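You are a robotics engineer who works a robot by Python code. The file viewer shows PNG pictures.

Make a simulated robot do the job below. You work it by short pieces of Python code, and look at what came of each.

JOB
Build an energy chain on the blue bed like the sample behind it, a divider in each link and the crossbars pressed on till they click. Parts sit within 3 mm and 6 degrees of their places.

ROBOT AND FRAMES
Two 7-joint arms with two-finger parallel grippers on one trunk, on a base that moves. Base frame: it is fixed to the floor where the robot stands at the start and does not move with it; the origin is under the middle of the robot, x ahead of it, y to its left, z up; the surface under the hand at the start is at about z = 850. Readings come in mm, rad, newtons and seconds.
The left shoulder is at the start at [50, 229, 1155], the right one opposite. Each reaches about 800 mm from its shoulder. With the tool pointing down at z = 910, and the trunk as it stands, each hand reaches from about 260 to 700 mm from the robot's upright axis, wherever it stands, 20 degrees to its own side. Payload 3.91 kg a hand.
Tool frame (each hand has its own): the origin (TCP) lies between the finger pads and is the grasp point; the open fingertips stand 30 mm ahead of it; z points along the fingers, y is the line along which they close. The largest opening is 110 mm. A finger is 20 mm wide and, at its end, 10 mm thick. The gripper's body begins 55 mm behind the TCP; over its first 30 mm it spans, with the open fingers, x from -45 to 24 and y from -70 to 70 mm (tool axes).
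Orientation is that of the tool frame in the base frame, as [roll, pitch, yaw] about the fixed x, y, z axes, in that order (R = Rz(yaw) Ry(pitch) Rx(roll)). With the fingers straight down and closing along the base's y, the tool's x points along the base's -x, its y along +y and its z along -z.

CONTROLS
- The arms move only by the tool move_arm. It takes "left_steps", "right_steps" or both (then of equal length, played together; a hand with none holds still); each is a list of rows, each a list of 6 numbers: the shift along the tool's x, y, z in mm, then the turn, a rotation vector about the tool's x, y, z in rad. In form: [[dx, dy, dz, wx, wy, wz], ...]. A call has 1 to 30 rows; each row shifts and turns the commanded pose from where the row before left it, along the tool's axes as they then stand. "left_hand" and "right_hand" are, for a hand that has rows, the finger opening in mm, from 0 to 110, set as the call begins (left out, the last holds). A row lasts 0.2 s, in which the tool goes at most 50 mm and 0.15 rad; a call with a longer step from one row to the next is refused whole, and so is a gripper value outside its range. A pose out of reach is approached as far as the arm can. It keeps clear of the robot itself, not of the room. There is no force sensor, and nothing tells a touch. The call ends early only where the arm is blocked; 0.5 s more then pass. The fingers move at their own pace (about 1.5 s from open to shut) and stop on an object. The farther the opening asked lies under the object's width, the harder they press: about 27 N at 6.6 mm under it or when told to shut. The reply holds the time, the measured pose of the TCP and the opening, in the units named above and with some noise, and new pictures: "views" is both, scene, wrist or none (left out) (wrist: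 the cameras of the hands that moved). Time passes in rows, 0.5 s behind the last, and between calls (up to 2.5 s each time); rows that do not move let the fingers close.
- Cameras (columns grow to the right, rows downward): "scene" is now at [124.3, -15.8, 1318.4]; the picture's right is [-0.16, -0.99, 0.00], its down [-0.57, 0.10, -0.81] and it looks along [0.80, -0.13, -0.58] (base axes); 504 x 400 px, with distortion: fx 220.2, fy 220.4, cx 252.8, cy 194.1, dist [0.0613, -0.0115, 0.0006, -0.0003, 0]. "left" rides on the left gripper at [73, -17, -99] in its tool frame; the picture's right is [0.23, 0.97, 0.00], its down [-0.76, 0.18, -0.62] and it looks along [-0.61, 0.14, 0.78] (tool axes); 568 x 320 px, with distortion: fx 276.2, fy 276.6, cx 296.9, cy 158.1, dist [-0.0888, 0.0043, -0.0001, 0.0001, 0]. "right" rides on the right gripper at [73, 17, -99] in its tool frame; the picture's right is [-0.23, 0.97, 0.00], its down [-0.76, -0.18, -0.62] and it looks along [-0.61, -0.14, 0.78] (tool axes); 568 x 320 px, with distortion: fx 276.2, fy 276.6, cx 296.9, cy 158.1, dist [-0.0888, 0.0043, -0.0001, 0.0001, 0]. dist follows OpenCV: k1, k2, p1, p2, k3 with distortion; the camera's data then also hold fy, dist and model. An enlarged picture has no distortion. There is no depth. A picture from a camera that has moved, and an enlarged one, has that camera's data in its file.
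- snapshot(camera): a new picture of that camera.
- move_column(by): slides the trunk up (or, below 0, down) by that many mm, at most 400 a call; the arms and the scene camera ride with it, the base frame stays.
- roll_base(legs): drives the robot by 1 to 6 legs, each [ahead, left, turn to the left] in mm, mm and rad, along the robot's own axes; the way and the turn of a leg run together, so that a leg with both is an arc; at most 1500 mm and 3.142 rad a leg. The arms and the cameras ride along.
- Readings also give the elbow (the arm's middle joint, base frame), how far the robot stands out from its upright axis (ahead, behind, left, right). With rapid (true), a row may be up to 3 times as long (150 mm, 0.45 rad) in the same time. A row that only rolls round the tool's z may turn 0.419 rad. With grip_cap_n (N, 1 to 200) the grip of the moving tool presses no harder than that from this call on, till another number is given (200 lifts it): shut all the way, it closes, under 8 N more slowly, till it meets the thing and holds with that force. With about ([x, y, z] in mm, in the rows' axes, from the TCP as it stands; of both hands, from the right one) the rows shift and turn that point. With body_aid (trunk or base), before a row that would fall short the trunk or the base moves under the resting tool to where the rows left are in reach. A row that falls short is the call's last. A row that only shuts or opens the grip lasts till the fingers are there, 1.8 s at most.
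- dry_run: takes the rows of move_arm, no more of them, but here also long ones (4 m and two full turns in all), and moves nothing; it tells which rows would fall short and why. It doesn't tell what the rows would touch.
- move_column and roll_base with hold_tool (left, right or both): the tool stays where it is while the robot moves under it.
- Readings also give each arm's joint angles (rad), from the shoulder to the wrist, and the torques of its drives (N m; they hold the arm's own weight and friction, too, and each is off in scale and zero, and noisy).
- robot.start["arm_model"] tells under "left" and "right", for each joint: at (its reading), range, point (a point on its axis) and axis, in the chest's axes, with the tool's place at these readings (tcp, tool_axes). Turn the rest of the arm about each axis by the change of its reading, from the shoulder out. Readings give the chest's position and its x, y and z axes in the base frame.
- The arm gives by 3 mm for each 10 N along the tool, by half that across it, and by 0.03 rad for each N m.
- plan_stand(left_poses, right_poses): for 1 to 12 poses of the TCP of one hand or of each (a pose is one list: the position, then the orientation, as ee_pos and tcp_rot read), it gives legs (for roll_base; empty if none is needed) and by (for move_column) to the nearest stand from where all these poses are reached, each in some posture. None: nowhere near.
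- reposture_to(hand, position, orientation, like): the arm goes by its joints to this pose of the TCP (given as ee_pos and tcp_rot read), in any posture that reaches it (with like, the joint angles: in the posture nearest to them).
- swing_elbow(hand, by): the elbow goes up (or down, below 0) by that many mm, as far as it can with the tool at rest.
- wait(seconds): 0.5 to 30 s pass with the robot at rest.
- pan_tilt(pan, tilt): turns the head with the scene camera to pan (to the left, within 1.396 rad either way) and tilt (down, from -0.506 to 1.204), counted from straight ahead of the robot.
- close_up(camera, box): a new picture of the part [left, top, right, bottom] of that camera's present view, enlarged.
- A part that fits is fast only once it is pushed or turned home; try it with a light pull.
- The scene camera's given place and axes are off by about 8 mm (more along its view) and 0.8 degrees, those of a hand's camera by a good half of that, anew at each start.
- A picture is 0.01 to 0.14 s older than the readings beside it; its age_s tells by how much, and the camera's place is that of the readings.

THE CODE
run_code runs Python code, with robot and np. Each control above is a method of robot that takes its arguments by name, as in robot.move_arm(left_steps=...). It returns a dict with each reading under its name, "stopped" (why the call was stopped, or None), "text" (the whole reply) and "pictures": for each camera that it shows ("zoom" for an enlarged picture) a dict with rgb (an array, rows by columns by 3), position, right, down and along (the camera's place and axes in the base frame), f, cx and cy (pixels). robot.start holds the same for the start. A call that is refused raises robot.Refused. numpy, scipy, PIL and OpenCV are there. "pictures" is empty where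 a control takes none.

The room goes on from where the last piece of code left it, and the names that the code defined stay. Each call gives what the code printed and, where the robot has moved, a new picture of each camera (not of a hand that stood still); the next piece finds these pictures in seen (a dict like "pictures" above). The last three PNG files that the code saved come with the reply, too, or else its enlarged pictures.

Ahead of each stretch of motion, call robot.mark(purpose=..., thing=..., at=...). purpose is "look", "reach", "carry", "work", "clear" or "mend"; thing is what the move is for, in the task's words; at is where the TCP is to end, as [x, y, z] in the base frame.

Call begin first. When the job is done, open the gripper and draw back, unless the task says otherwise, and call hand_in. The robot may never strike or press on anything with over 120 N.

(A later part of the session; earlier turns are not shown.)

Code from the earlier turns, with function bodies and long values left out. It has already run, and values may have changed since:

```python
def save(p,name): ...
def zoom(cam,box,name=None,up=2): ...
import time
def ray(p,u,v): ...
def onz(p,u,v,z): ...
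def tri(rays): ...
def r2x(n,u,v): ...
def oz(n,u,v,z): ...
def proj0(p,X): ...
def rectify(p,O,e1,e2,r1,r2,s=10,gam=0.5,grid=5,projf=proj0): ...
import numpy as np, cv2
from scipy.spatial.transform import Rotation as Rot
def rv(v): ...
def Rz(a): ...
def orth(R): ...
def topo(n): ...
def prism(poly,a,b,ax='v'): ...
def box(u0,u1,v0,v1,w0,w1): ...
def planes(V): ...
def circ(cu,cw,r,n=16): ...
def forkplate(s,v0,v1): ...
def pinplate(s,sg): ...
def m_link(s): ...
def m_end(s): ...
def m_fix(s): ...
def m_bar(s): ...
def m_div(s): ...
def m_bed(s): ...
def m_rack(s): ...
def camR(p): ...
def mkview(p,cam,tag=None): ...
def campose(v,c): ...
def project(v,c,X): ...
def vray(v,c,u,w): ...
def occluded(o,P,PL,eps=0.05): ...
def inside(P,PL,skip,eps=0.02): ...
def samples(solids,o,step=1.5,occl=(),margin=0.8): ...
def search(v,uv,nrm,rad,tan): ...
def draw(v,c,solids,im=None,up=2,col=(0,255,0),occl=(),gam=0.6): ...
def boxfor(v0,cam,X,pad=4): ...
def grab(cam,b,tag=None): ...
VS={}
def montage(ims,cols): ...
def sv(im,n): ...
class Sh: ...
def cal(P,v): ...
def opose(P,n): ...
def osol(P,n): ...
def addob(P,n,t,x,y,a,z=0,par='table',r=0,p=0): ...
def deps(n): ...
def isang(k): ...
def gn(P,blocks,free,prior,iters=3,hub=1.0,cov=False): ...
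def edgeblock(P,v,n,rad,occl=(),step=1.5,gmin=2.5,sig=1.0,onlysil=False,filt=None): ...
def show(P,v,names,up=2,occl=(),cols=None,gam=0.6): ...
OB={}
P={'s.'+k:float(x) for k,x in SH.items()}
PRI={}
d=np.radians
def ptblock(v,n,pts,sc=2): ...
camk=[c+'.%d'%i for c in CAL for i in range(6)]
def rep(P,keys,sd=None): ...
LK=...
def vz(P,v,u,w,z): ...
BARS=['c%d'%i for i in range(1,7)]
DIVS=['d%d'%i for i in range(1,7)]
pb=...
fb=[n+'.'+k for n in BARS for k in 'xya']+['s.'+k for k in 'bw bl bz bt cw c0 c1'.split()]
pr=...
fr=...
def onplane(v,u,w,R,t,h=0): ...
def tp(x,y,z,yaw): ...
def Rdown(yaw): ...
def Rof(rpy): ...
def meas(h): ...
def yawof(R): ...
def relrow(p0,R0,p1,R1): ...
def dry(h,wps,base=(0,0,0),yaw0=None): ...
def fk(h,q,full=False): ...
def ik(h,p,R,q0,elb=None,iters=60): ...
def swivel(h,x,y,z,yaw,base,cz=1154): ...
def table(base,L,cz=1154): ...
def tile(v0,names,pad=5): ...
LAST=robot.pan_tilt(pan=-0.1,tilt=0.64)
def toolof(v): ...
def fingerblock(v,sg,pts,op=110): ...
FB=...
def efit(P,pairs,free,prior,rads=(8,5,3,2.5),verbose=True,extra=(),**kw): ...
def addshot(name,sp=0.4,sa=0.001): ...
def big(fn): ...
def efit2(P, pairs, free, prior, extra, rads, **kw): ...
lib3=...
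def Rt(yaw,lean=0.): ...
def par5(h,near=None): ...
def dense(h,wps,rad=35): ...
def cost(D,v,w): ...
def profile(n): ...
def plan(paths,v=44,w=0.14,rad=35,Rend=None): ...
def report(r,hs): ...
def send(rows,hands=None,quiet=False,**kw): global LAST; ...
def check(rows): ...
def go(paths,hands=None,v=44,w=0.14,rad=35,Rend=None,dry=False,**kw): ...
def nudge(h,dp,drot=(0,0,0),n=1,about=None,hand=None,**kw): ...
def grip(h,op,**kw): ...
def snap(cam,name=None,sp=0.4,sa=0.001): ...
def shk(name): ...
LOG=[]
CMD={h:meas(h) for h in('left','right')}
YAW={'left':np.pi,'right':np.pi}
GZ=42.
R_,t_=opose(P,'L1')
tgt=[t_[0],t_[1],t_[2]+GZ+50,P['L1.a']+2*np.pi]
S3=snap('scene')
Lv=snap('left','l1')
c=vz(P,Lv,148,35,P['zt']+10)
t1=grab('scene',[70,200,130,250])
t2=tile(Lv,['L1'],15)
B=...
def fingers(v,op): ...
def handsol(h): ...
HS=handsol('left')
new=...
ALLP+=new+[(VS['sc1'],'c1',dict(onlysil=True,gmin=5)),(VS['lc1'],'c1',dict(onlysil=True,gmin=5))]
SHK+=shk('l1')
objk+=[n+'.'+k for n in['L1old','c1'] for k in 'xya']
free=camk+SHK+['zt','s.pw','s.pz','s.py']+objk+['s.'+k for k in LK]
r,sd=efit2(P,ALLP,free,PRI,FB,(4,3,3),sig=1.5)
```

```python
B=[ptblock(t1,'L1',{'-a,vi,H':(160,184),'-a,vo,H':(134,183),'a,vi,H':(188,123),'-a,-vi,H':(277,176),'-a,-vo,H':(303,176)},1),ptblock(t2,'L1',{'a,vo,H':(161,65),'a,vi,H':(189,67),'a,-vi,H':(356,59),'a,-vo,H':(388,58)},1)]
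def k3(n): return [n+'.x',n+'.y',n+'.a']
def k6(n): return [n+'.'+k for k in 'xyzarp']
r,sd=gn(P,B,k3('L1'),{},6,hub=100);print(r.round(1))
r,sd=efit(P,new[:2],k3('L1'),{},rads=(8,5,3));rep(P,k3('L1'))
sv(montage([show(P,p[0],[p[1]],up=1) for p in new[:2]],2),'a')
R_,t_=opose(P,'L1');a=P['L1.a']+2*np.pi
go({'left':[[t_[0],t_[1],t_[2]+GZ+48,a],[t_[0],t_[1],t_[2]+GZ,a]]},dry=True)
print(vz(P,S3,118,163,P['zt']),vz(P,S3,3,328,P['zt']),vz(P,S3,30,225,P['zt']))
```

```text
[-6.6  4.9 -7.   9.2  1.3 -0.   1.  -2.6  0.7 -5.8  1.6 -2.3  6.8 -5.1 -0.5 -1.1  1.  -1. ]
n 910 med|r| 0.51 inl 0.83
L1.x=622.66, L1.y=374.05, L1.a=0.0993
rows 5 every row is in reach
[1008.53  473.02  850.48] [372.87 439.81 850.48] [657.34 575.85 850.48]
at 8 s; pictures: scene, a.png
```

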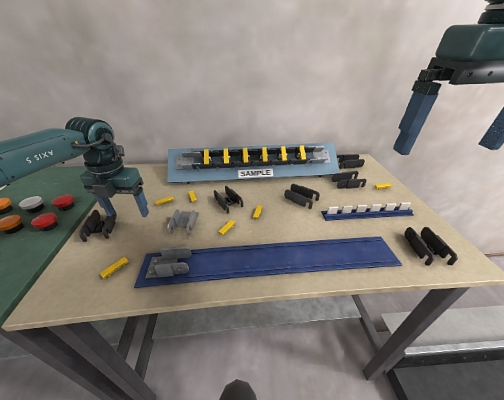

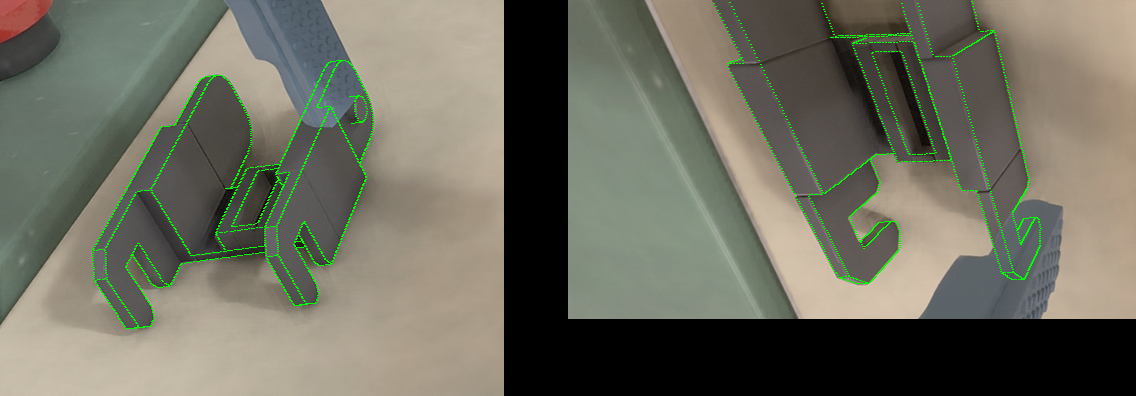

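```python
robot.mark(purpose='reach',thing='first chain link',at=[float(t_[0]),float(t_[1]),float(t_[2]+GZ)])
r=go({'left':[[t_[0],t_[1],t_[2]+GZ+38,a]]})
NS=[1]
def look(h):
    NS[0]+=1;nm='%s%d'%(h[0],NS[0]);return snap(h,nm)
def tiles(v0,names,pad=6,maxw=200):
    "sharp tiles over the named things"
    X=np.vstack([np.vstack(osol(P,n)) for n in names]) if isinstance(names[0],str) else np.array(names)
    o,Rc=campose(v0,cal(P,v0));q=(X-o)@Rc;X=X[(q[:,2]>20)&(np.abs(q[:,0]/q[:,2])<1.5)&(np.abs(q[:,1]/q[:,2])<1.3)]
    if len(X)==0: return []
    uv=project(v0,cal(P,v0),X);h,w=v0['rgb'].shape[:2]
    lo=np.maximum(uv.min(0)-pad,0);hi=np.minimum(uv.max(0)+pad,[w,h if v0['cam']=='scene' else 255])
    if (hi-lo).min()<8: return []
    nx=int(np.ceil((hi-lo)[0]/maxw));ny=int(np.ceil((hi-lo)[1]/(maxw*h/w)));out=[]
    xs=np.linspace(lo[0],hi[0],nx+1);ys=np.linspace(lo[1],hi[1],ny+1)
    for j in range(ny):
        for i in range(nx):
            v=grab(v0['cam'],[xs[i],ys[j],xs[i+1],ys[j+1]]);v['shot']=v0.get('shot');out.append(v)
    return out
Lv=look('left');T=tiles(Lv,['L1'],maxw=280);HS=handsol('left')
old=[P[k] for k in k3('L1')]
r,sd=efit(P,[(v,'L1',dict(occl=[HS])) for v in T],k3('L1'),{},rads=(8,5,3));rep(P,k3('L1'));print(np.array([P[k] for k in k3('L1')])-old)
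print(toolof(Lv)[1],Rot.from_matrix(toolof(Lv)[0]@CMD['left'][1].T).as_rotvec().round(4).tolist())
ALLP+=[(v,'L1',dict(occl=[HS])) for v in T];SHK+=shk(Lv['shot'])
sv(montage([show(P,v,['L1'],up=1,occl=[HS]) for v in T],2),'a')
```

```text
left t=8.7 pos [623.3 374.2 928.9] meas-cmd [ 0.6  0.1 -1.6] rot [0.0038, 0.0084, 0.0007] open 79.9 q [1.52, 0.55, -1.63, 0.62, -1.53, 1.5, 0.17] chest z 1155.9
n 543 med|r| 0.63 inl 0.64
L1.x=622.61, L1.y=374.54, L1.a=0.0950
[-0.05  0.49 -0.  ]
[622.96 373.74 928.2 ] [0.0018, 0.0075, 0.002]
at 9 s; pictures: scene, left, a.png
```

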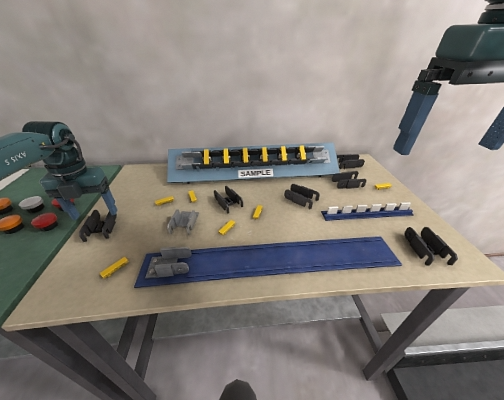

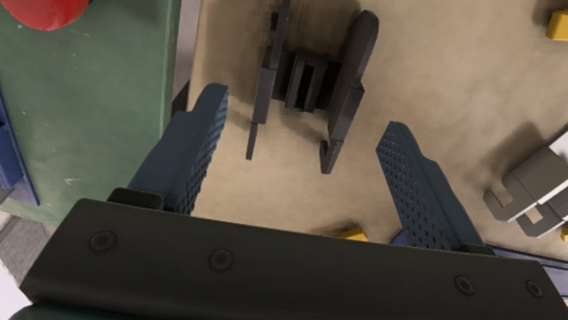

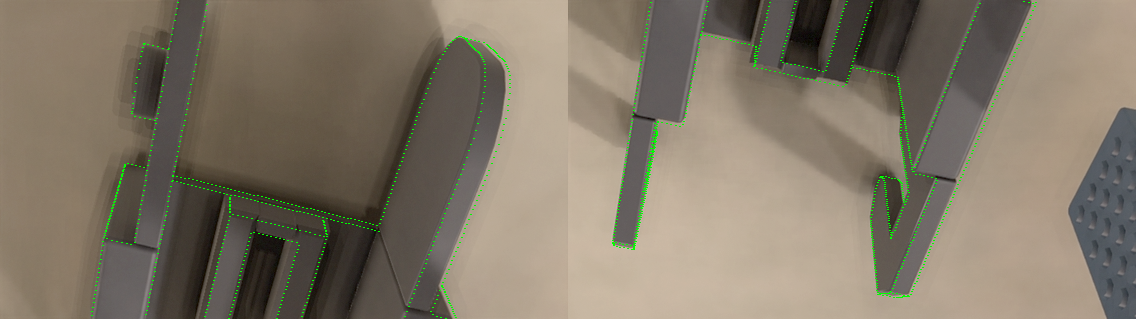

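```python
for k,x in zip(k3('L1'),old): P[k]=x
r,sd=efit(P,[(v,'L1',dict(occl=[HS])) for v in T],shk(Lv['shot']),{k:(0,1 if int(k[-1])<3 else 0.003) for k in shk(Lv['shot'])},rads=(8,5,3));rep(P,shk(Lv['shot']),sd)
Lv2=snap('left');print(Lv2['o']-Lv['o'])
go({'left':[[t_[0],t_[1],t_[2]+GZ+1,a]]},v=25)
r=grip('left',47)
Lv=look('left');HS=handsol('left');T=tiles(Lv,['L1'],maxw=200)
print(toolof(Lv)[1],Rot.from_matrix(toolof(Lv)[0]@CMD['left'][1].T).as_rotvec().round(4).tolist())
addob(P,'H','link',0,0,0,par=opose(P,'L1'))
r,sd=efit(P,[(v,'H',dict(occl=[HS])) for v in T],k6('H'),{},rads=(12,8,5,3));rep(P,k6('H'),sd)
sv(montage([show(P,v,['H'],up=1,occl=[HS]) for v in T],2),'a')
```

```text
n 563 med|r| 0.50 inl 0.71
l2.0=0.20(0.15), l2.1=1.08(0.27), l2.2=-1.27(0.08), l2.3=0.0024(0.0015), l2.4=0.0024(0.0008), l2.5=-0.0035(0.0007)
[0. 0. 0.]
left t=9.5 pos [621.5 374.8 891.5] meas-cmd [-1.2  0.7 -2. ] rot [0.007, 0.0067, -0.0023] open 79.9 q [1.46, 0.53, -1.63, 0.57, -1.53, 1.44, 0.14] chest z 1155.9
left t=10.3 pos [621.5 374.6 891.5] meas-cmd [-1.2  0.5 -2. ] rot [0.007, 0.0067, -0.0023] open 54.9 q [1.46, 0.53, -1.63, 0.57, -1.53, 1.44, 0.14] chest z 1155.9
[622.05 374.23 892.29] [0.0065, 0.0062, 0.0003]
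n 475 med|r| 0.61 inl 0.67
H.x=-1.28(0.05), H.y=0.35(0.03), H.z=-0.34(0.06), H.a=-0.0041(0.0004), H.r=0.0014(0.0012), H.p=-0.0032(0.0019)
at 10 s; pictures: scene, left, a.png
```

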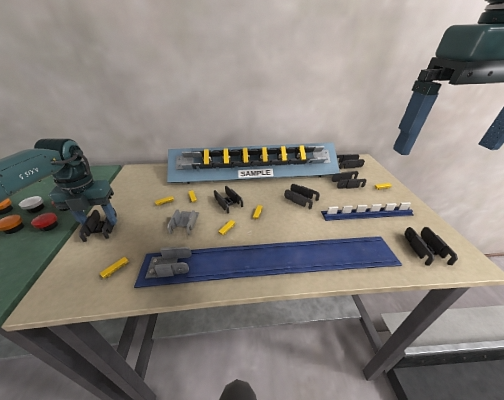

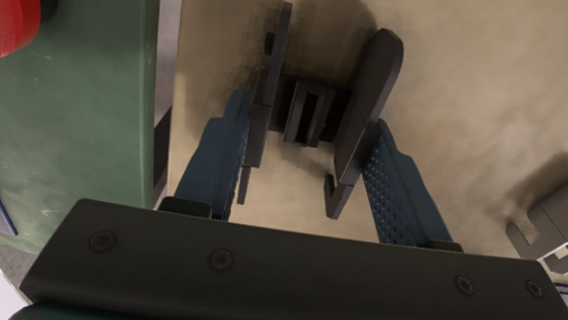

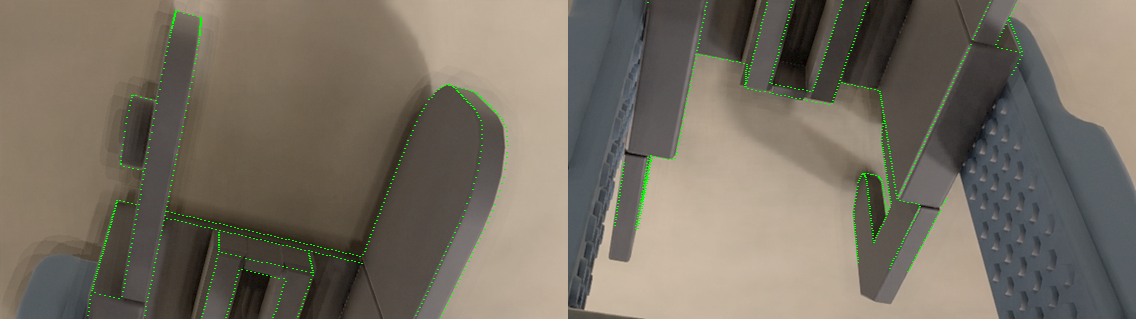

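```python
def handsol(h):
    p,R=meas(h)
    if h in TOOL and TOOL[h][2]==LAST['time']: R,p=TOOL[h][:2]
    op=LAST[h+'_opening'];o=[]
    for sg in(1,-1):
        o.append(box(-10.8,10.8,sg*(op/2+0.7),sg*(op/2+12),-5,31)@R.T+p);o.append(box(-12,12,sg*(op/2+0.7),sg*(op/2+19),-60,5)@R.T+p)
    o.append(box(-47,29,-78,78,-92,-53)@R.T+p);return o
TOOL={}
def look(h):
    NS[0]+=1;nm='%s%d'%(h[0],NS[0]);v=snap(h,nm,*( (0.6,0.0015) if h!='scene' else (0.3,0.0005)))
    if h!='scene': TOOL[h]=toolof(v)+(LAST['time'],)
    return v
def toolcorr(v):
    "tool pose with this shot's correction"
    R,t=toolof(v);c0=np.array([P[v['cam']+'.%d'%i] for i in range(6)]);o0,R0=campose(v,c0);o1,R1=campose(v,cal(P,v));Q=R1@R0.T
    return Q@R,o1+Q@(t-o0)
HOLD={}
def sethold(h,v,n):
    Rt_,tt=toolcorr(v);R,t=opose(P,n);HOLD[h]=(Rt_.T@R,Rt_.T@(t-tt))
    Q=np.diag([1.,-1,-1])@HOLD[h][0];Q=Rz(-np.pi*np.round(yawof(Q)/np.pi))@Q if abs(abs(yawof(Q))-np.pi/2)>0.5 else Rz(-np.sign(yawof(Q))*np.pi/2)@Q
    print('in hand: t',HOLD[h][1].round(2),'rot',Rot.from_matrix(Q).as_rotvec().round(4).tolist())
def toolfor(h,R,t):
    Rr,tr=HOLD[h];Q=R@Rr.T;return t-Q@tr,Q
def y5(Q,near):
    yaw=np.arctan2(Q[1,1],Q[0,1])+np.pi/2;yaw+=2*np.pi*np.round((near-yaw)/(2*np.pi));M=Rdown(yaw).T@Q;return yaw,np.arctan2(M[0,2],M[0,0])
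def nextslot(prev):
    R,t=opose(P,prev);Rb,tb=opose(P,'bed');t1=t+R@[35,0,0]+Rb@[35,0,0];t1[2]=tb[2];return Rb,t1
def carry(h,R,t,hov,near,lift=55,zmin=None,dry=False,other=None,hands=None,via=()):
    p,Q=toolfor(h,R,t+[0,0,hov]);yw,ln=y5(Q,near);c=par5(h);z=max(c[2]+lift,p[2]+22) if zmin is None else zmin
    W=[[c[0],c[1],z,c[3],c[4]]]+list(via)+[[p[0],p[1],z,yw,ln],[p[0],p[1],p[2],yw,ln]]
    return go({h:W,**(other or {})},hands,Rend={h:Q},dry=dry)
TOOL['left']=toolof(Lv)+(LAST['time'],);HS=handsol('left')
r,sd=efit(P,[(v,'H',dict(occl=[HS])) for v in T],k6('H'),{},rads=(5,3));rep(P,k6('H'),sd)
sethold('left',Lv,'H')
Rs,ts=nextslot('F');print(ts)
robot.mark(purpose='carry',thing='first chain link',at=[float(x) for x in toolfor('left',Rs,ts)[0]])
carry('left',Rs,ts,41,d(270))
sv(np.zeros((8,8,3),np.uint8),'a')
```

```text
n 511 med|r| 0.57 inl 0.68
H.x=-1.38(0.04), H.y=0.32(0.03), H.z=-0.51(0.06), H.a=-0.0041(0.0004), H.r=0.0008(0.0012), H.p=-0.0010(0.0018)
in hand: t [-0.55  0.22 42.33] rot [-0.0063, -0.0065, -0.0045]
[467.19  92.12 856.22]
left t=13.8 pos [466.   92.4 937.6] meas-cmd [-1.1  1.1 -1.9] rot [-0.0035, -0.0013, -0.001] open 54.7 q [1.58, 0.5, -1.65, 1.68, -1.58, 1.5, -0.4] chest z 1150.9
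at 14 s; pictures: scene, left, a.png
```

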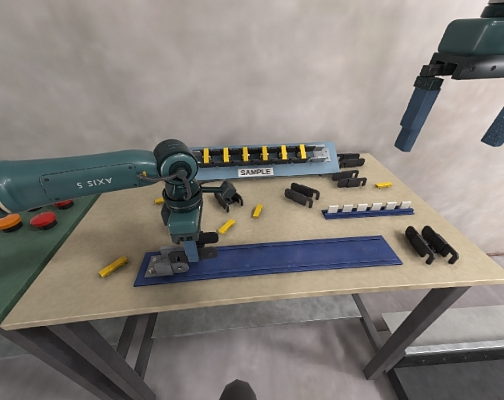

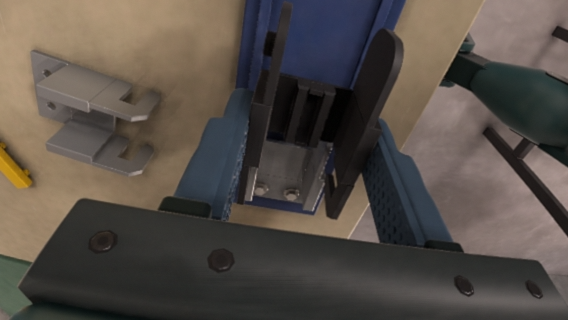

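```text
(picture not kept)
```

```python
def setheld(h,v,n,typ):
    Rt_,tt=toolcorr(v);Rr,tr=HOLD[h];addob(P,n,typ,0,0,0,par=(Rt_@Rr,tt+Rt_@tr))
def relto(n,R,t):
    Rh,th=opose(P,n);Q=R.T@Rh
    if Q[0,0]<0 and OB[n]['t'] in('bar','div'): Q=Q@Rz(np.pi)
    return R.T@(th-t),Rot.from_matrix(Q).as_rotvec()
KW={'link':{},'end':{},'fix':{},'bed':dict(step=3),'bar':dict(onlysil=True,gmin=4,step=0.8),'div':dict(step=0.8),'rack':dict(step=3)}
CHAIN=['F']
def survey(h,held,refs,freeobj=(),scene=True,near=None,rads=(12,7,4,3),fig=True,maxw=200,extraocc=()):
    "fit held part, shot corrections and chosen reference poses; returns views"
    v=look(h);HS=handsol(h);names=list(refs)+([held[0]] if held else [])
    if held: setheld(h,v,held[0],held[1])
    if near is None: near=[n for n in names if OB[n]['t'] not in('bed','rack')]
    T=tiles(v,near,maxw=maxw);fr=shk(v['shot']);pri=dict(PRI);TS=[]
    if scene:
        s=look('scene');TS=tiles(s,near,maxw=90);fr+=shk(s['shot'])
    if held:
        fr+=k6(held[0]);pri.update({k:(0,1.5 if k[-1] in 'xyz' else 0.02) for k in k6(held[0])})
    for k in freeobj:
        fr.append(k);pri[k]=(P[k],0.02 if isang(k) else 1.0)
    oc=[n for n in names if OB[n]['t'] not in('bed',)]+[HS]+list(extraocc)
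    prs=[(t,n,dict(occl=oc,**KW[OB[n]['t']])) for t in T for n in names]+[(t,n,dict(occl=oc,sig=0.6,**KW[OB[n]['t']])) for t in TS for n in names]
    for rad in rads:
        bl=[edgeblock(P,p[0],p[1],rad if p[0]['cam']!='scene' else max(2.5,rad*0.5),**p[2]) for p in prs]
        r,sd=gn(P,[b for b in bl if b],fr,pri,iters=2,hub=max(0.8,rad/3))
    print('n',len(r),'med %.2f'%np.median(np.abs(r)),'shot',np.array([P[k] for k in shk(v['shot'])]).round(3).tolist())
    if held: sethold(h,v,held[0])
    if fig:
        ims=[show(P,t,names,up=1,occl=[HS]+list(extraocc)) for t in T[:4]+TS[:2]]
        sv(montage(ims,2 if len(ims)<5 else 3),'a')
    return v,T,TS,sd
def err(n,R,t):
    e,a=relto(n,R,t);print(n,'off (u,v,w)',e.round(2),'rot(roll,pitch,yaw)',a.round(4).tolist());return e,a
t0=time.time()
v,T,TS,sd=survey('left',('H','link'),['F','bed']);print(time.time()-t0)
e,a=err('H',Rs,ts);rep(P,k6('H'),sd)
```

```text
n 1619 med 0.48 shot [-1.222, -1.388, -0.636, 0.001, 0.001, 0.002]
in hand: t [-0.39  0.03 41.93] rot [-0.0032, -0.0096, -0.0039]
6.72940993309021
H off (u,v,w) [ 0.49 -0.38 41.31] rot(roll,pitch,yaw) [0.0001, -0.0074, -0.001]
H.x=1.53(0.06), H.y=1.58(0.04), H.z=-0.06(0.07), H.a=-0.0005(0.0005), H.r=0.0016(0.0011), H.p=-0.0049(0.0011)
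at 14 s; pictures: a.png
```

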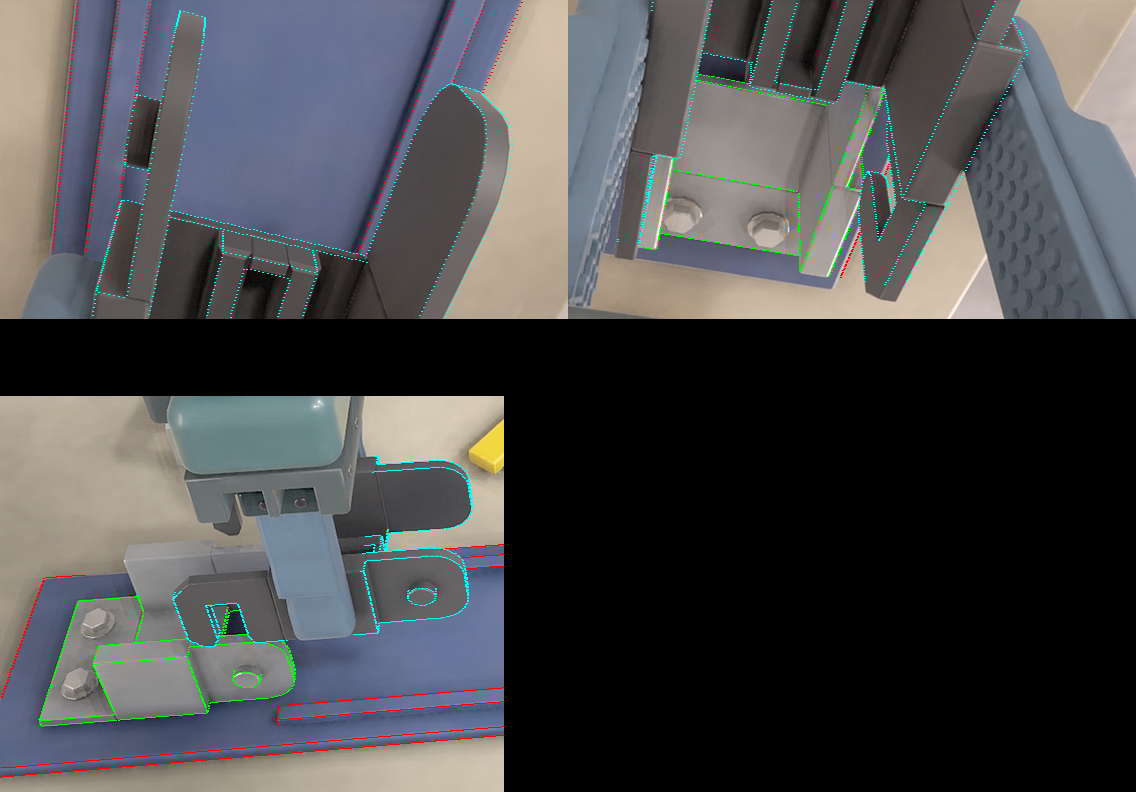

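```python
def handsol(h):
    p,R=meas(h)
    if h in TOOL and TOOL[h][2]==LAST['time']: R,p=TOOL[h][:2]
    op=LAST[h+'_opening'];o=[]
    for sg in(1,-1):
        o.append(box(-10.8,10.8,sg*(op/2+0.7),sg*(op/2+12),-5,31)@R.T+p);o.append(box(-11.5,11.5,sg*(op/2+0.7),sg*(op/2+18),-60,5)@R.T+p)
    o.append(box(-26,24.5,-72,72,-85,-55.5)@R.T+p);return o
def settle(h,n,R,t,w,wmid=None,rows=3,gain=1.0,**kw):
    "move held part n onto the line of (R,t) at height w; the sideways correction is done in the first row"
    Rh,th=opose(P,n)
    if (R.T@Rh)[0,0]<0: Rh=Rh@Rz(np.pi)
    dr=Rot.from_matrix(R@Rh.T).as_rotvec()*gain;dp=t+[0,0,w]-th
    p0,R0=CMD[h];Q=rv(dr);p,Rr=p0,R0;out=[]
    z1=(wmid-(th-t)[2]) if wmid is not None else dp[2]/rows
    zs=[z1]+list(z1+(dp[2]-z1)*np.sin(np.pi/2*np.arange(1,rows)/max(rows-1,1))) if rows>1 else [dp[2]]
    for z in zs:
        p1=th+Q@(p0-th)+[dp[0],dp[1],z];R1=Q@R0;out.append(relrow(p,Rr,p1,R1));p,Rr=p1,R1
    return send({h:out},**kw)
robot.mark(purpose='carry',thing='first chain link onto the bracket pins',at=[float(x) for x in toolfor('left',Rs,ts)[0]])
settle('left','H',Rs,ts,28,wmid=38.5,rows=3)
v,T,TS,sd=survey('left',('H','link'),['F','bed']);e,a=err('H',Rs,ts)
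print(LAST['left_joint torques'])
```

```text
left t=14.6 pos [467.5  92.  925.4] meas-cmd [-0.   0.5 -0.8] rot [-0.003, 0.0007, -0.001] open 54.7 q [1.56, 0.49, -1.66, 1.66, -1.6, 1.48, -0.4] chest z 1150.9
n 1983 med 0.49 shot [-0.279, -0.371, -1.483, -0.002, 0.002, 0.003]
in hand: t [-0.29 -0.11 41.59] rot [0.0002, -0.0098, -0.0042]
H off (u,v,w) [ 0.22  0.68 28.  ] rot(roll,pitch,yaw) [0.0021, 0.0051, -0.0007]
[14.24, 0.11, 7.47, 0.22, -0.22, -0.13, -0.05]
at 15 s; pictures: scene, left, a.png
```

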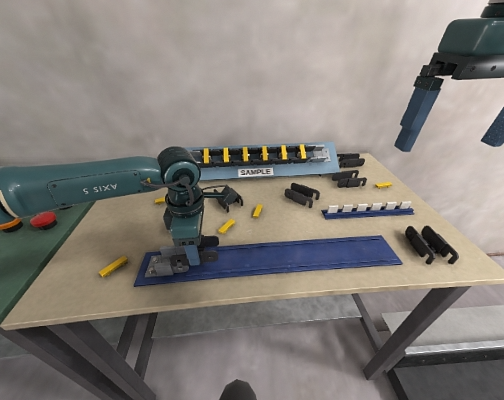

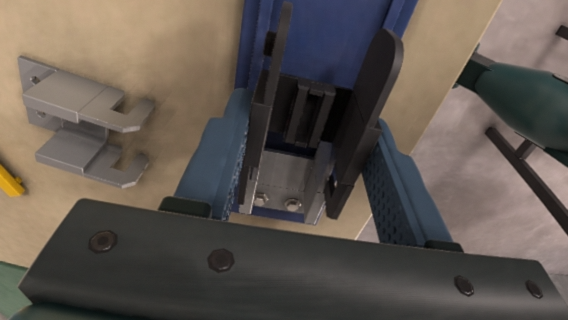

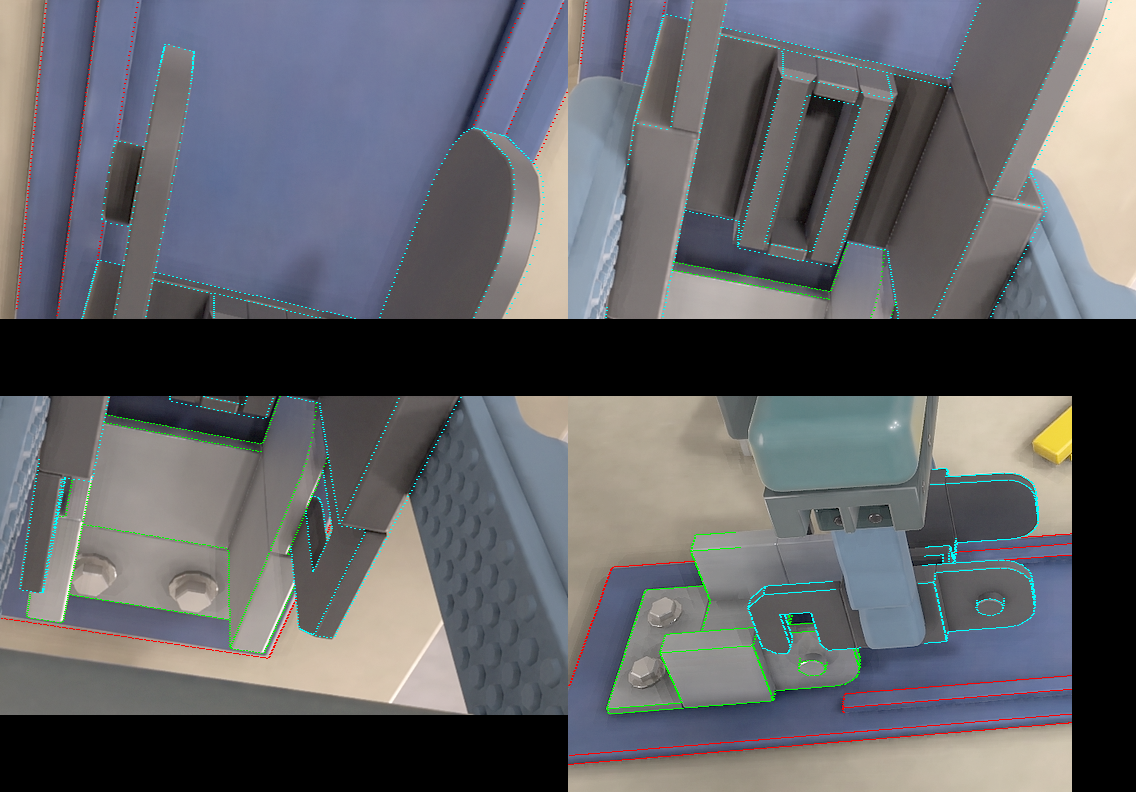

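```python
settle('left','H',Rs,ts+[0.3,0,0],-1.5,wmid=22,rows=4,gain=0.5)
v,T,TS,sd=survey('left',('H','link'),['F','bed']);e,a=err('H',Rs,ts)
print(LAST['left_joint torques'])
```

```text
left t=15.7 pos [466.7  91.9 898.4] meas-cmd [-0.5  0.1  1.7] rot [-0.0004, 0.0006, 0.0007] open 54.7 q [1.51, 0.48, -1.69, 1.65, -1.64, 1.44, -0.4] chest z 1151.7
n 1787 med 0.60 shot [-0.259, -0.978, 0.017, -0.001, 0.002, 0.002]
in hand: t [-0.34  0.04 41.92] rot [-0.0022, -0.0095, -0.0045]
H off (u,v,w) [0.21 0.63 0.4 ] rot(roll,pitch,yaw) [-0.0006, -0.0003, 0.0006]
[11.86, 0.14, 6.51, -0.21, -0.52, -0.53, -0.08]
at 16 s; pictures: scene, left, a.png
```

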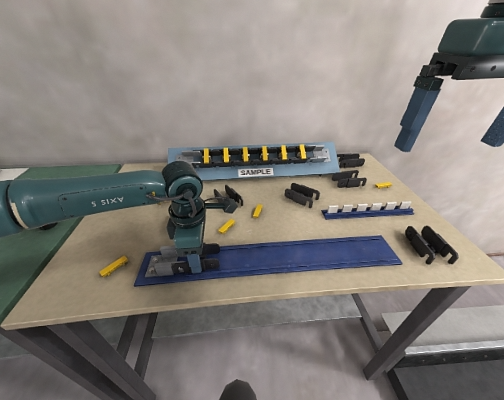

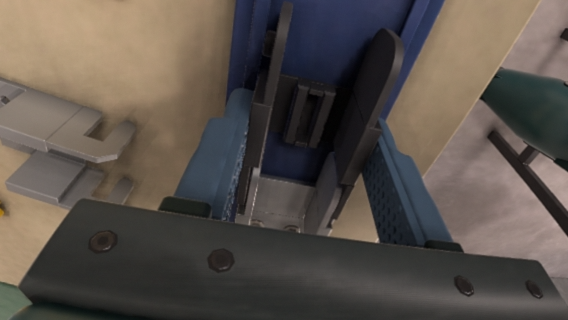

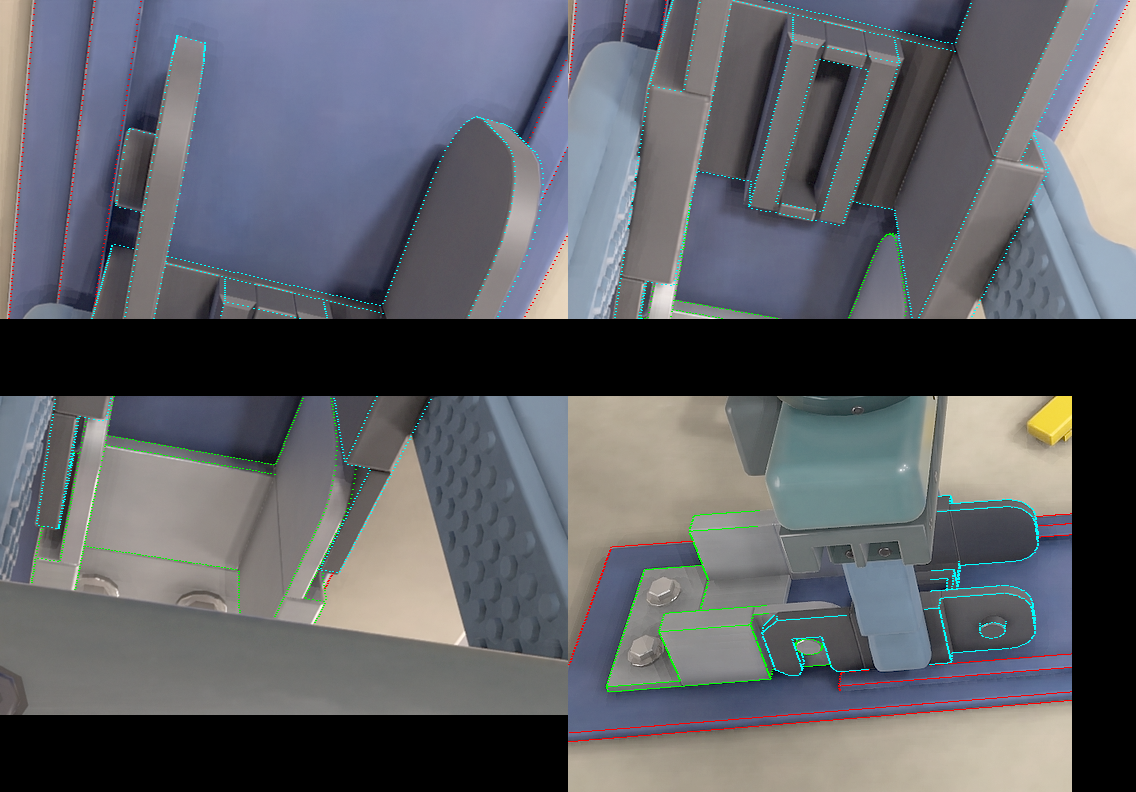

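```python
robot.mark(purpose='work',thing='first chain link: press home and try with a light pull',at=[float(x) for x in toolfor('left',Rs,ts)[0]])
nudge('left',[0,0,-4],n=1);print(LAST['left_joint torques'])
v,T,TS,sd=survey('left',('H','link'),['F','bed'],fig=False);e,a=err('H',Rs,ts)
nudge('left',[0,0,9],n=2);print(LAST['left_joint torques'])
v,T,TS,sd=survey('left',('H','link'),['F','bed'],fig=False);e,a=err('H',Rs,ts)
sv(show(P,TS[0],['F','H'],up=1),'a')
```

```text
left t=16.1 pos [466.7  92.1 898.2] meas-cmd [-0.5  0.3  5.5] rot [-0.0044, 0.0006, -0.0003] open 54.7 q [1.51, 0.49, -1.69, 1.65, -1.64, 1.43, -0.4] chest z 1151.7
[9.02, 0.1, 3.45, -0.31, -0.42, -0.09, -0.12]
n 1753 med 0.55 shot [-1.199, -0.202, 0.033, 0.0, 0.002, 0.005]
in hand: t [-0.33  0.03 41.9 ] rot [-0.0017, -0.011, -0.0035]
H off (u,v,w) [0.31 0.65 0.17] rot(roll,pitch,yaw) [0.0015, -0.0062, 0.0015]
left t=17.0 pos [467.2  91.2 900.9] meas-cmd [ 0.  -0.6 -0.8] rot [0.0006, 0.0016, -0.0003] open 54.7 q [1.52, 0.48, -1.69, 1.65, -1.64, 1.44, -0.4] chest z 1151.4
[15.98, -0.13, 7.93, -0.19, -0.47, -0.02, -0.03]
n 1759 med 0.57 shot [-1.124, -0.618, -0.085, 0.0, 0.002, 0.002]
in hand: t [-0.39  0.03 41.87] rot [-0.0012, -0.0082, -0.0031]
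H off (u,v,w) [0.24 0.58 2.44] rot(roll,pitch,yaw) [-0.0001, 0.0032, 0.0017]
at 17 s; pictures: scene, a.png
```

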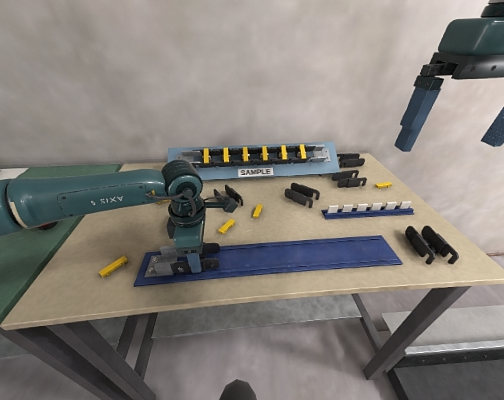

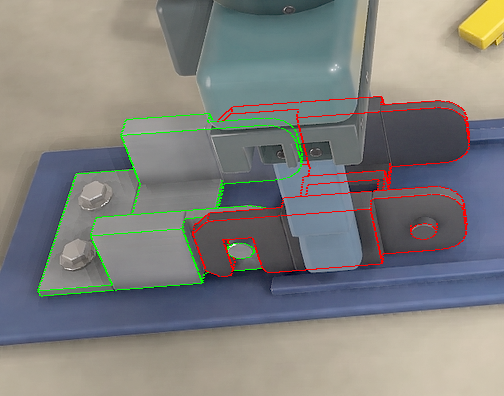

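```python
robot.mark(purpose='carry',thing='first chain link back down on the bed',at=[float(x) for x in toolfor('left',Rs,ts)[0]])
nudge('left',[-0.2,0,-4.5],n=1)
robot.mark(purpose='clear',thing='first chain link',at=[430,290,1040])
grip('left',72)
c=par5('left')
go({'left':[[c[0],c[1],c[2]+70,c[3]],[430,290,1040,d(325)]]})
addob(P,'K1','link',70,0,0,par='bed');CHAIN.append('K1')
def scenefit(names,free,occ=(),rads=(6,4,2.5),fig=True,pri=None):
    s=look('scene');TS=[]
    for n in names:
        if OB[n]['t'] not in('bed','rack'): TS+=[(t,n) for t in tiles(s,[n],maxw=90)]
    oc=[n for n in list(names)+list(occ) if not(isinstance(n,str) and OB[n]['t']=='bed')]+[handsol('left'),handsol('right')]
    prs=[(t,m,dict(occl=oc,sig=0.6,**KW[OB[m]['t']])) for t,n in TS for m in names if m==n or OB[m]['t'] in('bed','rack')]
    r,sd=efit(P,prs,list(free)+shk(s['shot']),{**PRI,**(pri or {})},rads=rads);rep(P,list(free)+shk(s['shot']))
    if fig: sv(montage([show(P,t,[n],up=1,occl=oc) for t,n in TS[:6]],3),'a')
    return s,TS
s,TS=scenefit(['F','K1','bed','L6'],k3('K1')+['K1.z']+k3('L6'))
for yw in(176.3,-3.7,):
  for e in(-70,-20,30):
    q,er,E=ik('right',np.array([461.6,-479.4,893-1152.]),Rdown(d(yw)),[1.48,0.89,-1.67,1.82,-1.66,1.43,-2 if yw>90 else 0],elb=e)
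    q2,er2,E2=ik('right',np.array([467,22,900-1152.]),Rdown(d(yw-86.7)),[1.48,0.4,-1.67,1.82,-1.66,1.43,0 if yw>90 else 2],elb=e);print(yw,e,q,q2)
```

```text
left t=17.4 pos [467.   91.4 898.9] meas-cmd [ 0.  -0.4  1.7] rot [0.0006, -0.0004, -0.0003] open 54.7 q [1.51, 0.48, -1.69, 1.65, -1.64, 1.44, -0.4] chest z 1151.6
left t=18.2 pos [468.7  91.7 895.4] meas-cmd [ 1.7 -0.1 -1.8] rot [-0.0004, -0.0004, -0.0003] open 71.8 q [1.51, 0.48, -1.69, 1.64, -1.65, 1.44, -0.4] chest z 1151.5
left t=20.6 pos [ 430.7  289.8 1040.4] meas-cmd [ 0.7 -0.2  0.4] rot [-0.0013, 0.0009, 0.0019] open 71.8 q [1.75, 1.07, -1.55, 1.87, -1.43, 1.72, 0.2] chest z 1154.0
n 1794 med|r| 0.56 inl 0.76
K1.x=70.37, K1.y=0.08, K1.a=0.0036, K1.z=0.79, L6.x=461.97, L6.y=-479.74, L6.a=-0.0634, s14.0=0.25, s14.1=-0.17, s14.2=-0.07, s14.3=-0.0001, s14.4=-0.0005, s14.5=-0.0005
176.3 -70 [ 0.92  1.18 -0.9   1.43 -1.81  1.59 -2.91] [ 1.34  0.15 -1.45  1.41 -1.81  1.61 -0.32]
176.3 -20 [ 1.4   1.24 -1.57  1.43 -1.6   1.41 -2.89] [ 1.51  0.15 -1.69  1.41 -1.61  1.43 -0.3 ]
176.3 30 [ 1.89  1.18 -2.24  1.43 -1.39  1.22 -2.9 ] [ 1.69  0.11 -1.93  1.41 -1.39  1.25 -0.31]
-3.7 -70 [ 0.92  1.18 -0.9   1.43 -1.81  1.59  0.23] [ 1.34  0.15 -1.45  1.41 -1.81  1.61  2.82]
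-3.7 -20 [ 1.4   1.24 -1.57  1.43 -1.6   1.41  0.26] [ 1.51  0.15 -1.69  1.41 -1.61  1.43  2.84]
-3.7 30 [ 1.89  1.18 -2.24  1.43 -1.39  1.22  0.24] [ 1.69  0.11 -1.93  1.41 -1.39  1.25  2.83]
at 21 s; pictures: scene, left, a.png
```

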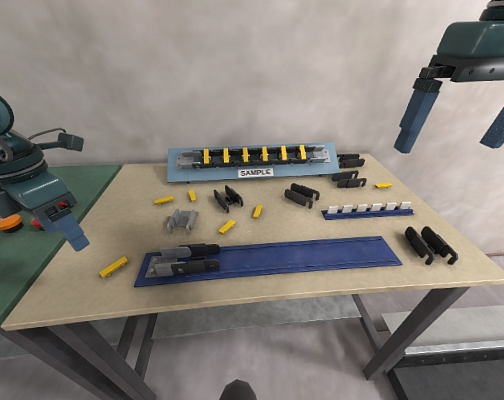

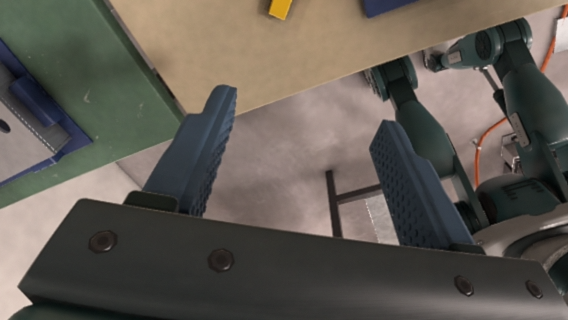

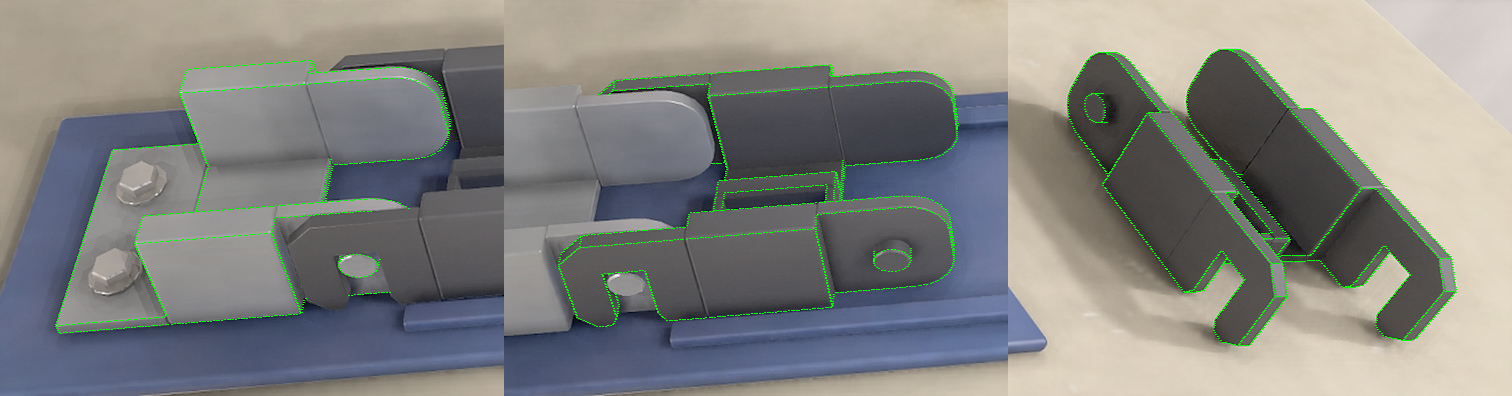

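```python
Lv=look('left');z1=grab('left',[340,0,568,130]);z2=grab('left',[300,120,568,270])
sv(montage([(255*(z['rgb']/255.)**0.6).astype(np.uint8) for z in(z1,z2)],2),'a')
for n,(u,w,z) in dict(wheelL=(372,80,50),wheelR=(435,55,50),cab1=(480,150,0),cab2=(548,60,0),bar=(331,172,0)).items(): print(n,vz(P,Lv,u,w,z))
```

```text
wheelL [-44.51 149.64  50.  ]
wheelR [ -29.75 -112.98   50.  ]
cab1 [-668.37 -326.08    0.  ]
cab2 [-248.21 -633.2     0.  ]
bar [-515.31  470.74    0.  ]
at 21 s; pictures: a.png
```

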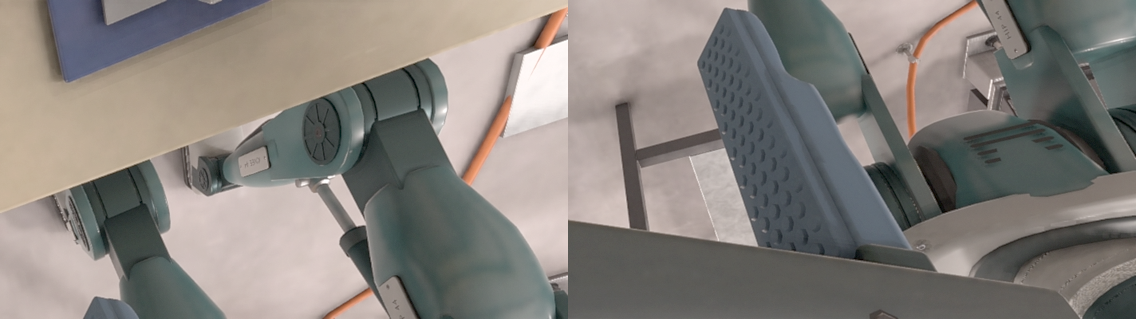

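```python
R_,t_=opose(P,'L6');a=P['L6.a']+np.pi
pg=t_+[0,0,GZ+95]
q1,er,E=ik('right',pg-[0,0,1153],Rdown(a),[1.4,1.24,-1.57,1.43,-1.6,1.41,-2.89],elb=10);print(q1,er,E)
q0=np.array(LAST['right_joint angles'])
for f in np.linspace(0,1,9):
    p,R=fk('right',q0+(q1-q0)*f);print(round(f,2),(p+[0,0,1153]).round(0),R[:,2].round(2))
```

```text
[ 1.67  1.26 -1.62  1.45 -1.55  1.62 -2.88] 9.953212131019832e-07 [ 164.13 -517.76   10.  ]
0.0 [ 383. -290. 1206.] [ 0. -0. -1.]
0.12 [ 375. -384. 1211.] [ 0.09  0.02 -1.  ]
0.25 [ 358. -461. 1191.] [ 0.15  0.07 -0.99]
0.38 [ 345. -512. 1148.] [ 0.17  0.13 -0.98]
0.5 [ 347. -535. 1094.] [ 0.16  0.2  -0.97]
0.62 [ 365. -532. 1042.] [ 0.13  0.24 -0.96]
0.75 [ 394. -515. 1004.] [ 0.07  0.23 -0.97]
0.88 [ 428. -493.  985.] [ 0.02  0.15 -0.99]
1.0 [ 462. -480.  987.] [-0. -0. -1.]
at 21 s; pictures: none, as the robot has not moved
```

```python
pg=t_+[0,0,GZ+80]
q1,er,E=ik('right',pg-[0,0,1153],Rdown(a),q1,elb=0)
robot.mark(purpose='reach',thing='second chain link',at=[float(t_[0]),float(t_[1]),float(t_[2]+GZ)])
LAST=robot.reposture_to(hand='right',position=[float(x) for x in pg],orientation=[float(np.pi),0.,float(a)],like=[float(x) for x in q1])
CMD['right']=(pg,Rdown(a));YAW['right']=a;report(LAST,['right']);print([l for l in LAST['text'].split('\n') if 'allow' in l or 'short' in l])
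Rv=look('right');HS=handsol('right')
new=[(v,'L6',dict(occl=[HS])) for v in tiles(Rv,['L6'],maxw=200)]
new+=[(v,n,dict(occl=[HS]+DIVS+['rack'],**KW[OB[n]['t']])) for v in tiles(Rv,['rack']+DIVS,maxw=200) for n in DIVS+['rack']]
r,sd=efit(P,[p for p in new if p[1]=='L6'],shk(Rv['shot']),{k:(0,1.5 if int(k[-1])<3 else 0.002) for k in shk(Rv['shot'])},rads=(14,8,5,3));rep(P,shk(Rv['shot']),sd)
sv(montage([show(P,Rv,['L6','rack','bed']+DIVS,up=1,occl=[HS]),show(P,new[0][0],['L6'],up=1,occl=[HS])],2),'a')
```

```text
right t=24.5 pos [ 461.8 -481.5  972.3] meas-cmd [-0.2 -1.8 -0.2] rot [0.0048, 0.0027, 0.0018] open 109.9 q [1.5, 1.26, -1.46, 1.45, -1.59, 1.62, -2.89] chest z 1155.0
[]
n 556 med|r| 0.48 inl 0.79
r16.0=0.06(0.19), r16.1=0.35(0.29), r16.2=0.06(0.12), r16.3=0.0000(0.0013), r16.4=-0.0000(0.0008), r16.5=0.0021(0.0006)
at 24 s; pictures: scene, right, a.png
```

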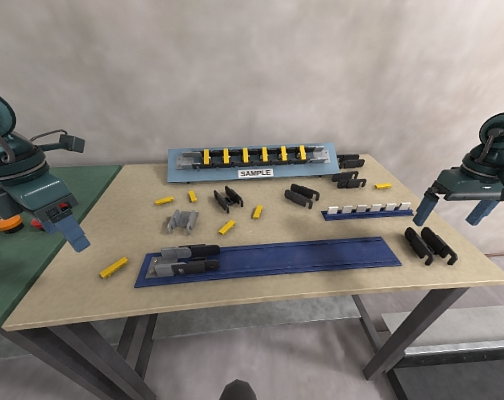

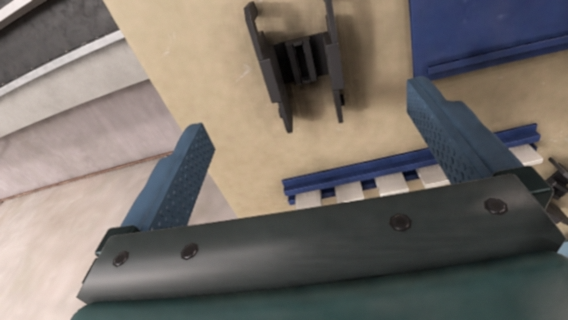

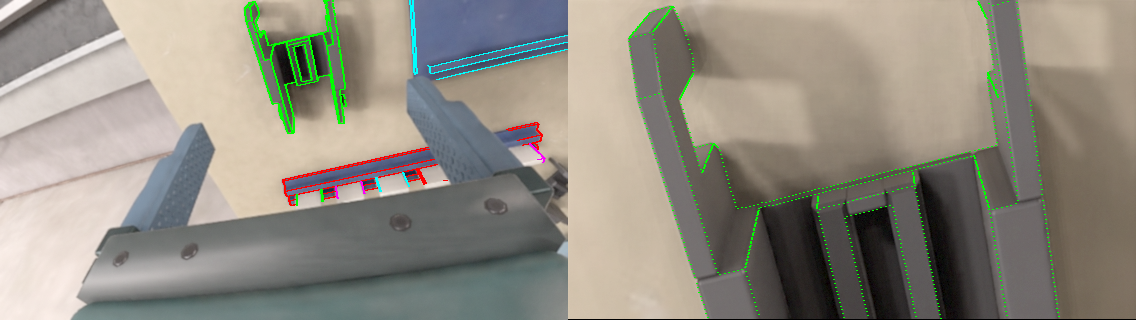

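```python
ALLP+=[p for p in new if p[1]=='L6'];SHK+=shk(Rv['shot'])
go({'right':[[t_[0],t_[1]+1,t_[2]+GZ+0.5,a]]},{'right':78},v=28)
def inhand(h,n,typ,rads=(14,8,5,3),name='H',fig=False):
    v=look(h);HS=handsol(h);addob(P,name,typ,0,0,0,par=opose(P,n));T=tiles(v,[name],maxw=200)
    r,sd=efit(P,[(t,name,dict(occl=[HS],**KW[typ])) for t in T],k6(name),{k:(0,0.01) for k in(name+'.r',name+'.p')},rads=rads);rep(P,k6(name))
    sethold(h,v,name)
    if fig: sv(montage([show(P,t,[name],up=1,occl=[HS]) for t in T],2),'a')
    return np.median(np.abs(r)),np.abs([P[name+'.x'],P[name+'.y']]).max()
m,dv=inhand('right','L6','link');assert m<0.9 and dv<4
grip('right',47)
m,dv=inhand('right','L6','link');assert m<0.9 and 52<LAST['right_opening']<57
P['K1.z']=0.2;P['K1.y']=0.55
Rs,ts=nextslot('K1');print(ts)
robot.mark(purpose='carry',thing='second chain link',at=[float(x) for x in toolfor('right',Rs,ts)[0]])
carry('right',Rs,ts,40,d(90))
v,T,TS,sd=survey('right',('H','link'),['F','K1','bed'],freeobj=k3('K1'));rep(P,k3('K1'),sd)
Rs,ts=nextslot('K1');e,a=err('H',Rs,ts)
```

```text
right t=25.9 pos [ 461.6 -478.8  891.3] meas-cmd [-0.4 -0.1 -1.7] rot [0.0038, 0.0038, 0.0038] open 78.0 q [1.34, 1.24, -1.5, 1.43, -1.62, 1.42, -2.89] chest z 1155.1
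n 594 med|r| 0.40 inl 0.84
H.x=-2.22, H.y=-1.07, H.z=-0.95, H.a=-0.0015, H.r=-0.0031, H.p=0.0022
in hand: t [ 0.09 -1.5  42.65] rot [-0.0057, -0.0002, -0.0021]
right t=26.7 pos [ 461.5 -479.1  891.3] meas-cmd [-0.5 -0.4 -1.7] rot [0.0038, 0.0038, 0.0038] open 54.8 q [1.34, 1.24, -1.5, 1.43, -1.62, 1.42, -2.89] chest z 1155.1
n 598 med|r| 0.38 inl 0.86
H.x=-2.26, H.y=-0.08, H.z=-0.92, H.a=0.0008, H.r=-0.0033, H.p=0.0022
in hand: t [ 0.12 -0.2  42.56] rot [-0.0061, 0.0004, 0.0004]
[467.33  21.74 856.22]
right t=30.1 pos [469.5  20.4 938.3] meas-cmd [ 2.2 -1.2 -0.5] rot [0.0004, 0.0045, -0.0047] open 54.8 q [1.48, 0.16, -1.53, 1.43, -1.66, 1.58, -0.3] chest z 1153.6
n 3047 med 0.51 shot [0.659, 0.54, -0.35, -0.0, 0.002, -0.003]
in hand: t [ 0.2  -0.14 42.38] rot [-0.0055, 0.0006, 0.0013]
K1.x=70.13(0.04), K1.y=0.53(0.02), K1.a=0.0047(0.0006)
H off (u,v,w) [ 2.06  2.48 40.29] rot(roll,pitch,yaw) [-0.0028, 0.0004, -0.0022]
at 30 s; pictures: scene, right, a.png
```

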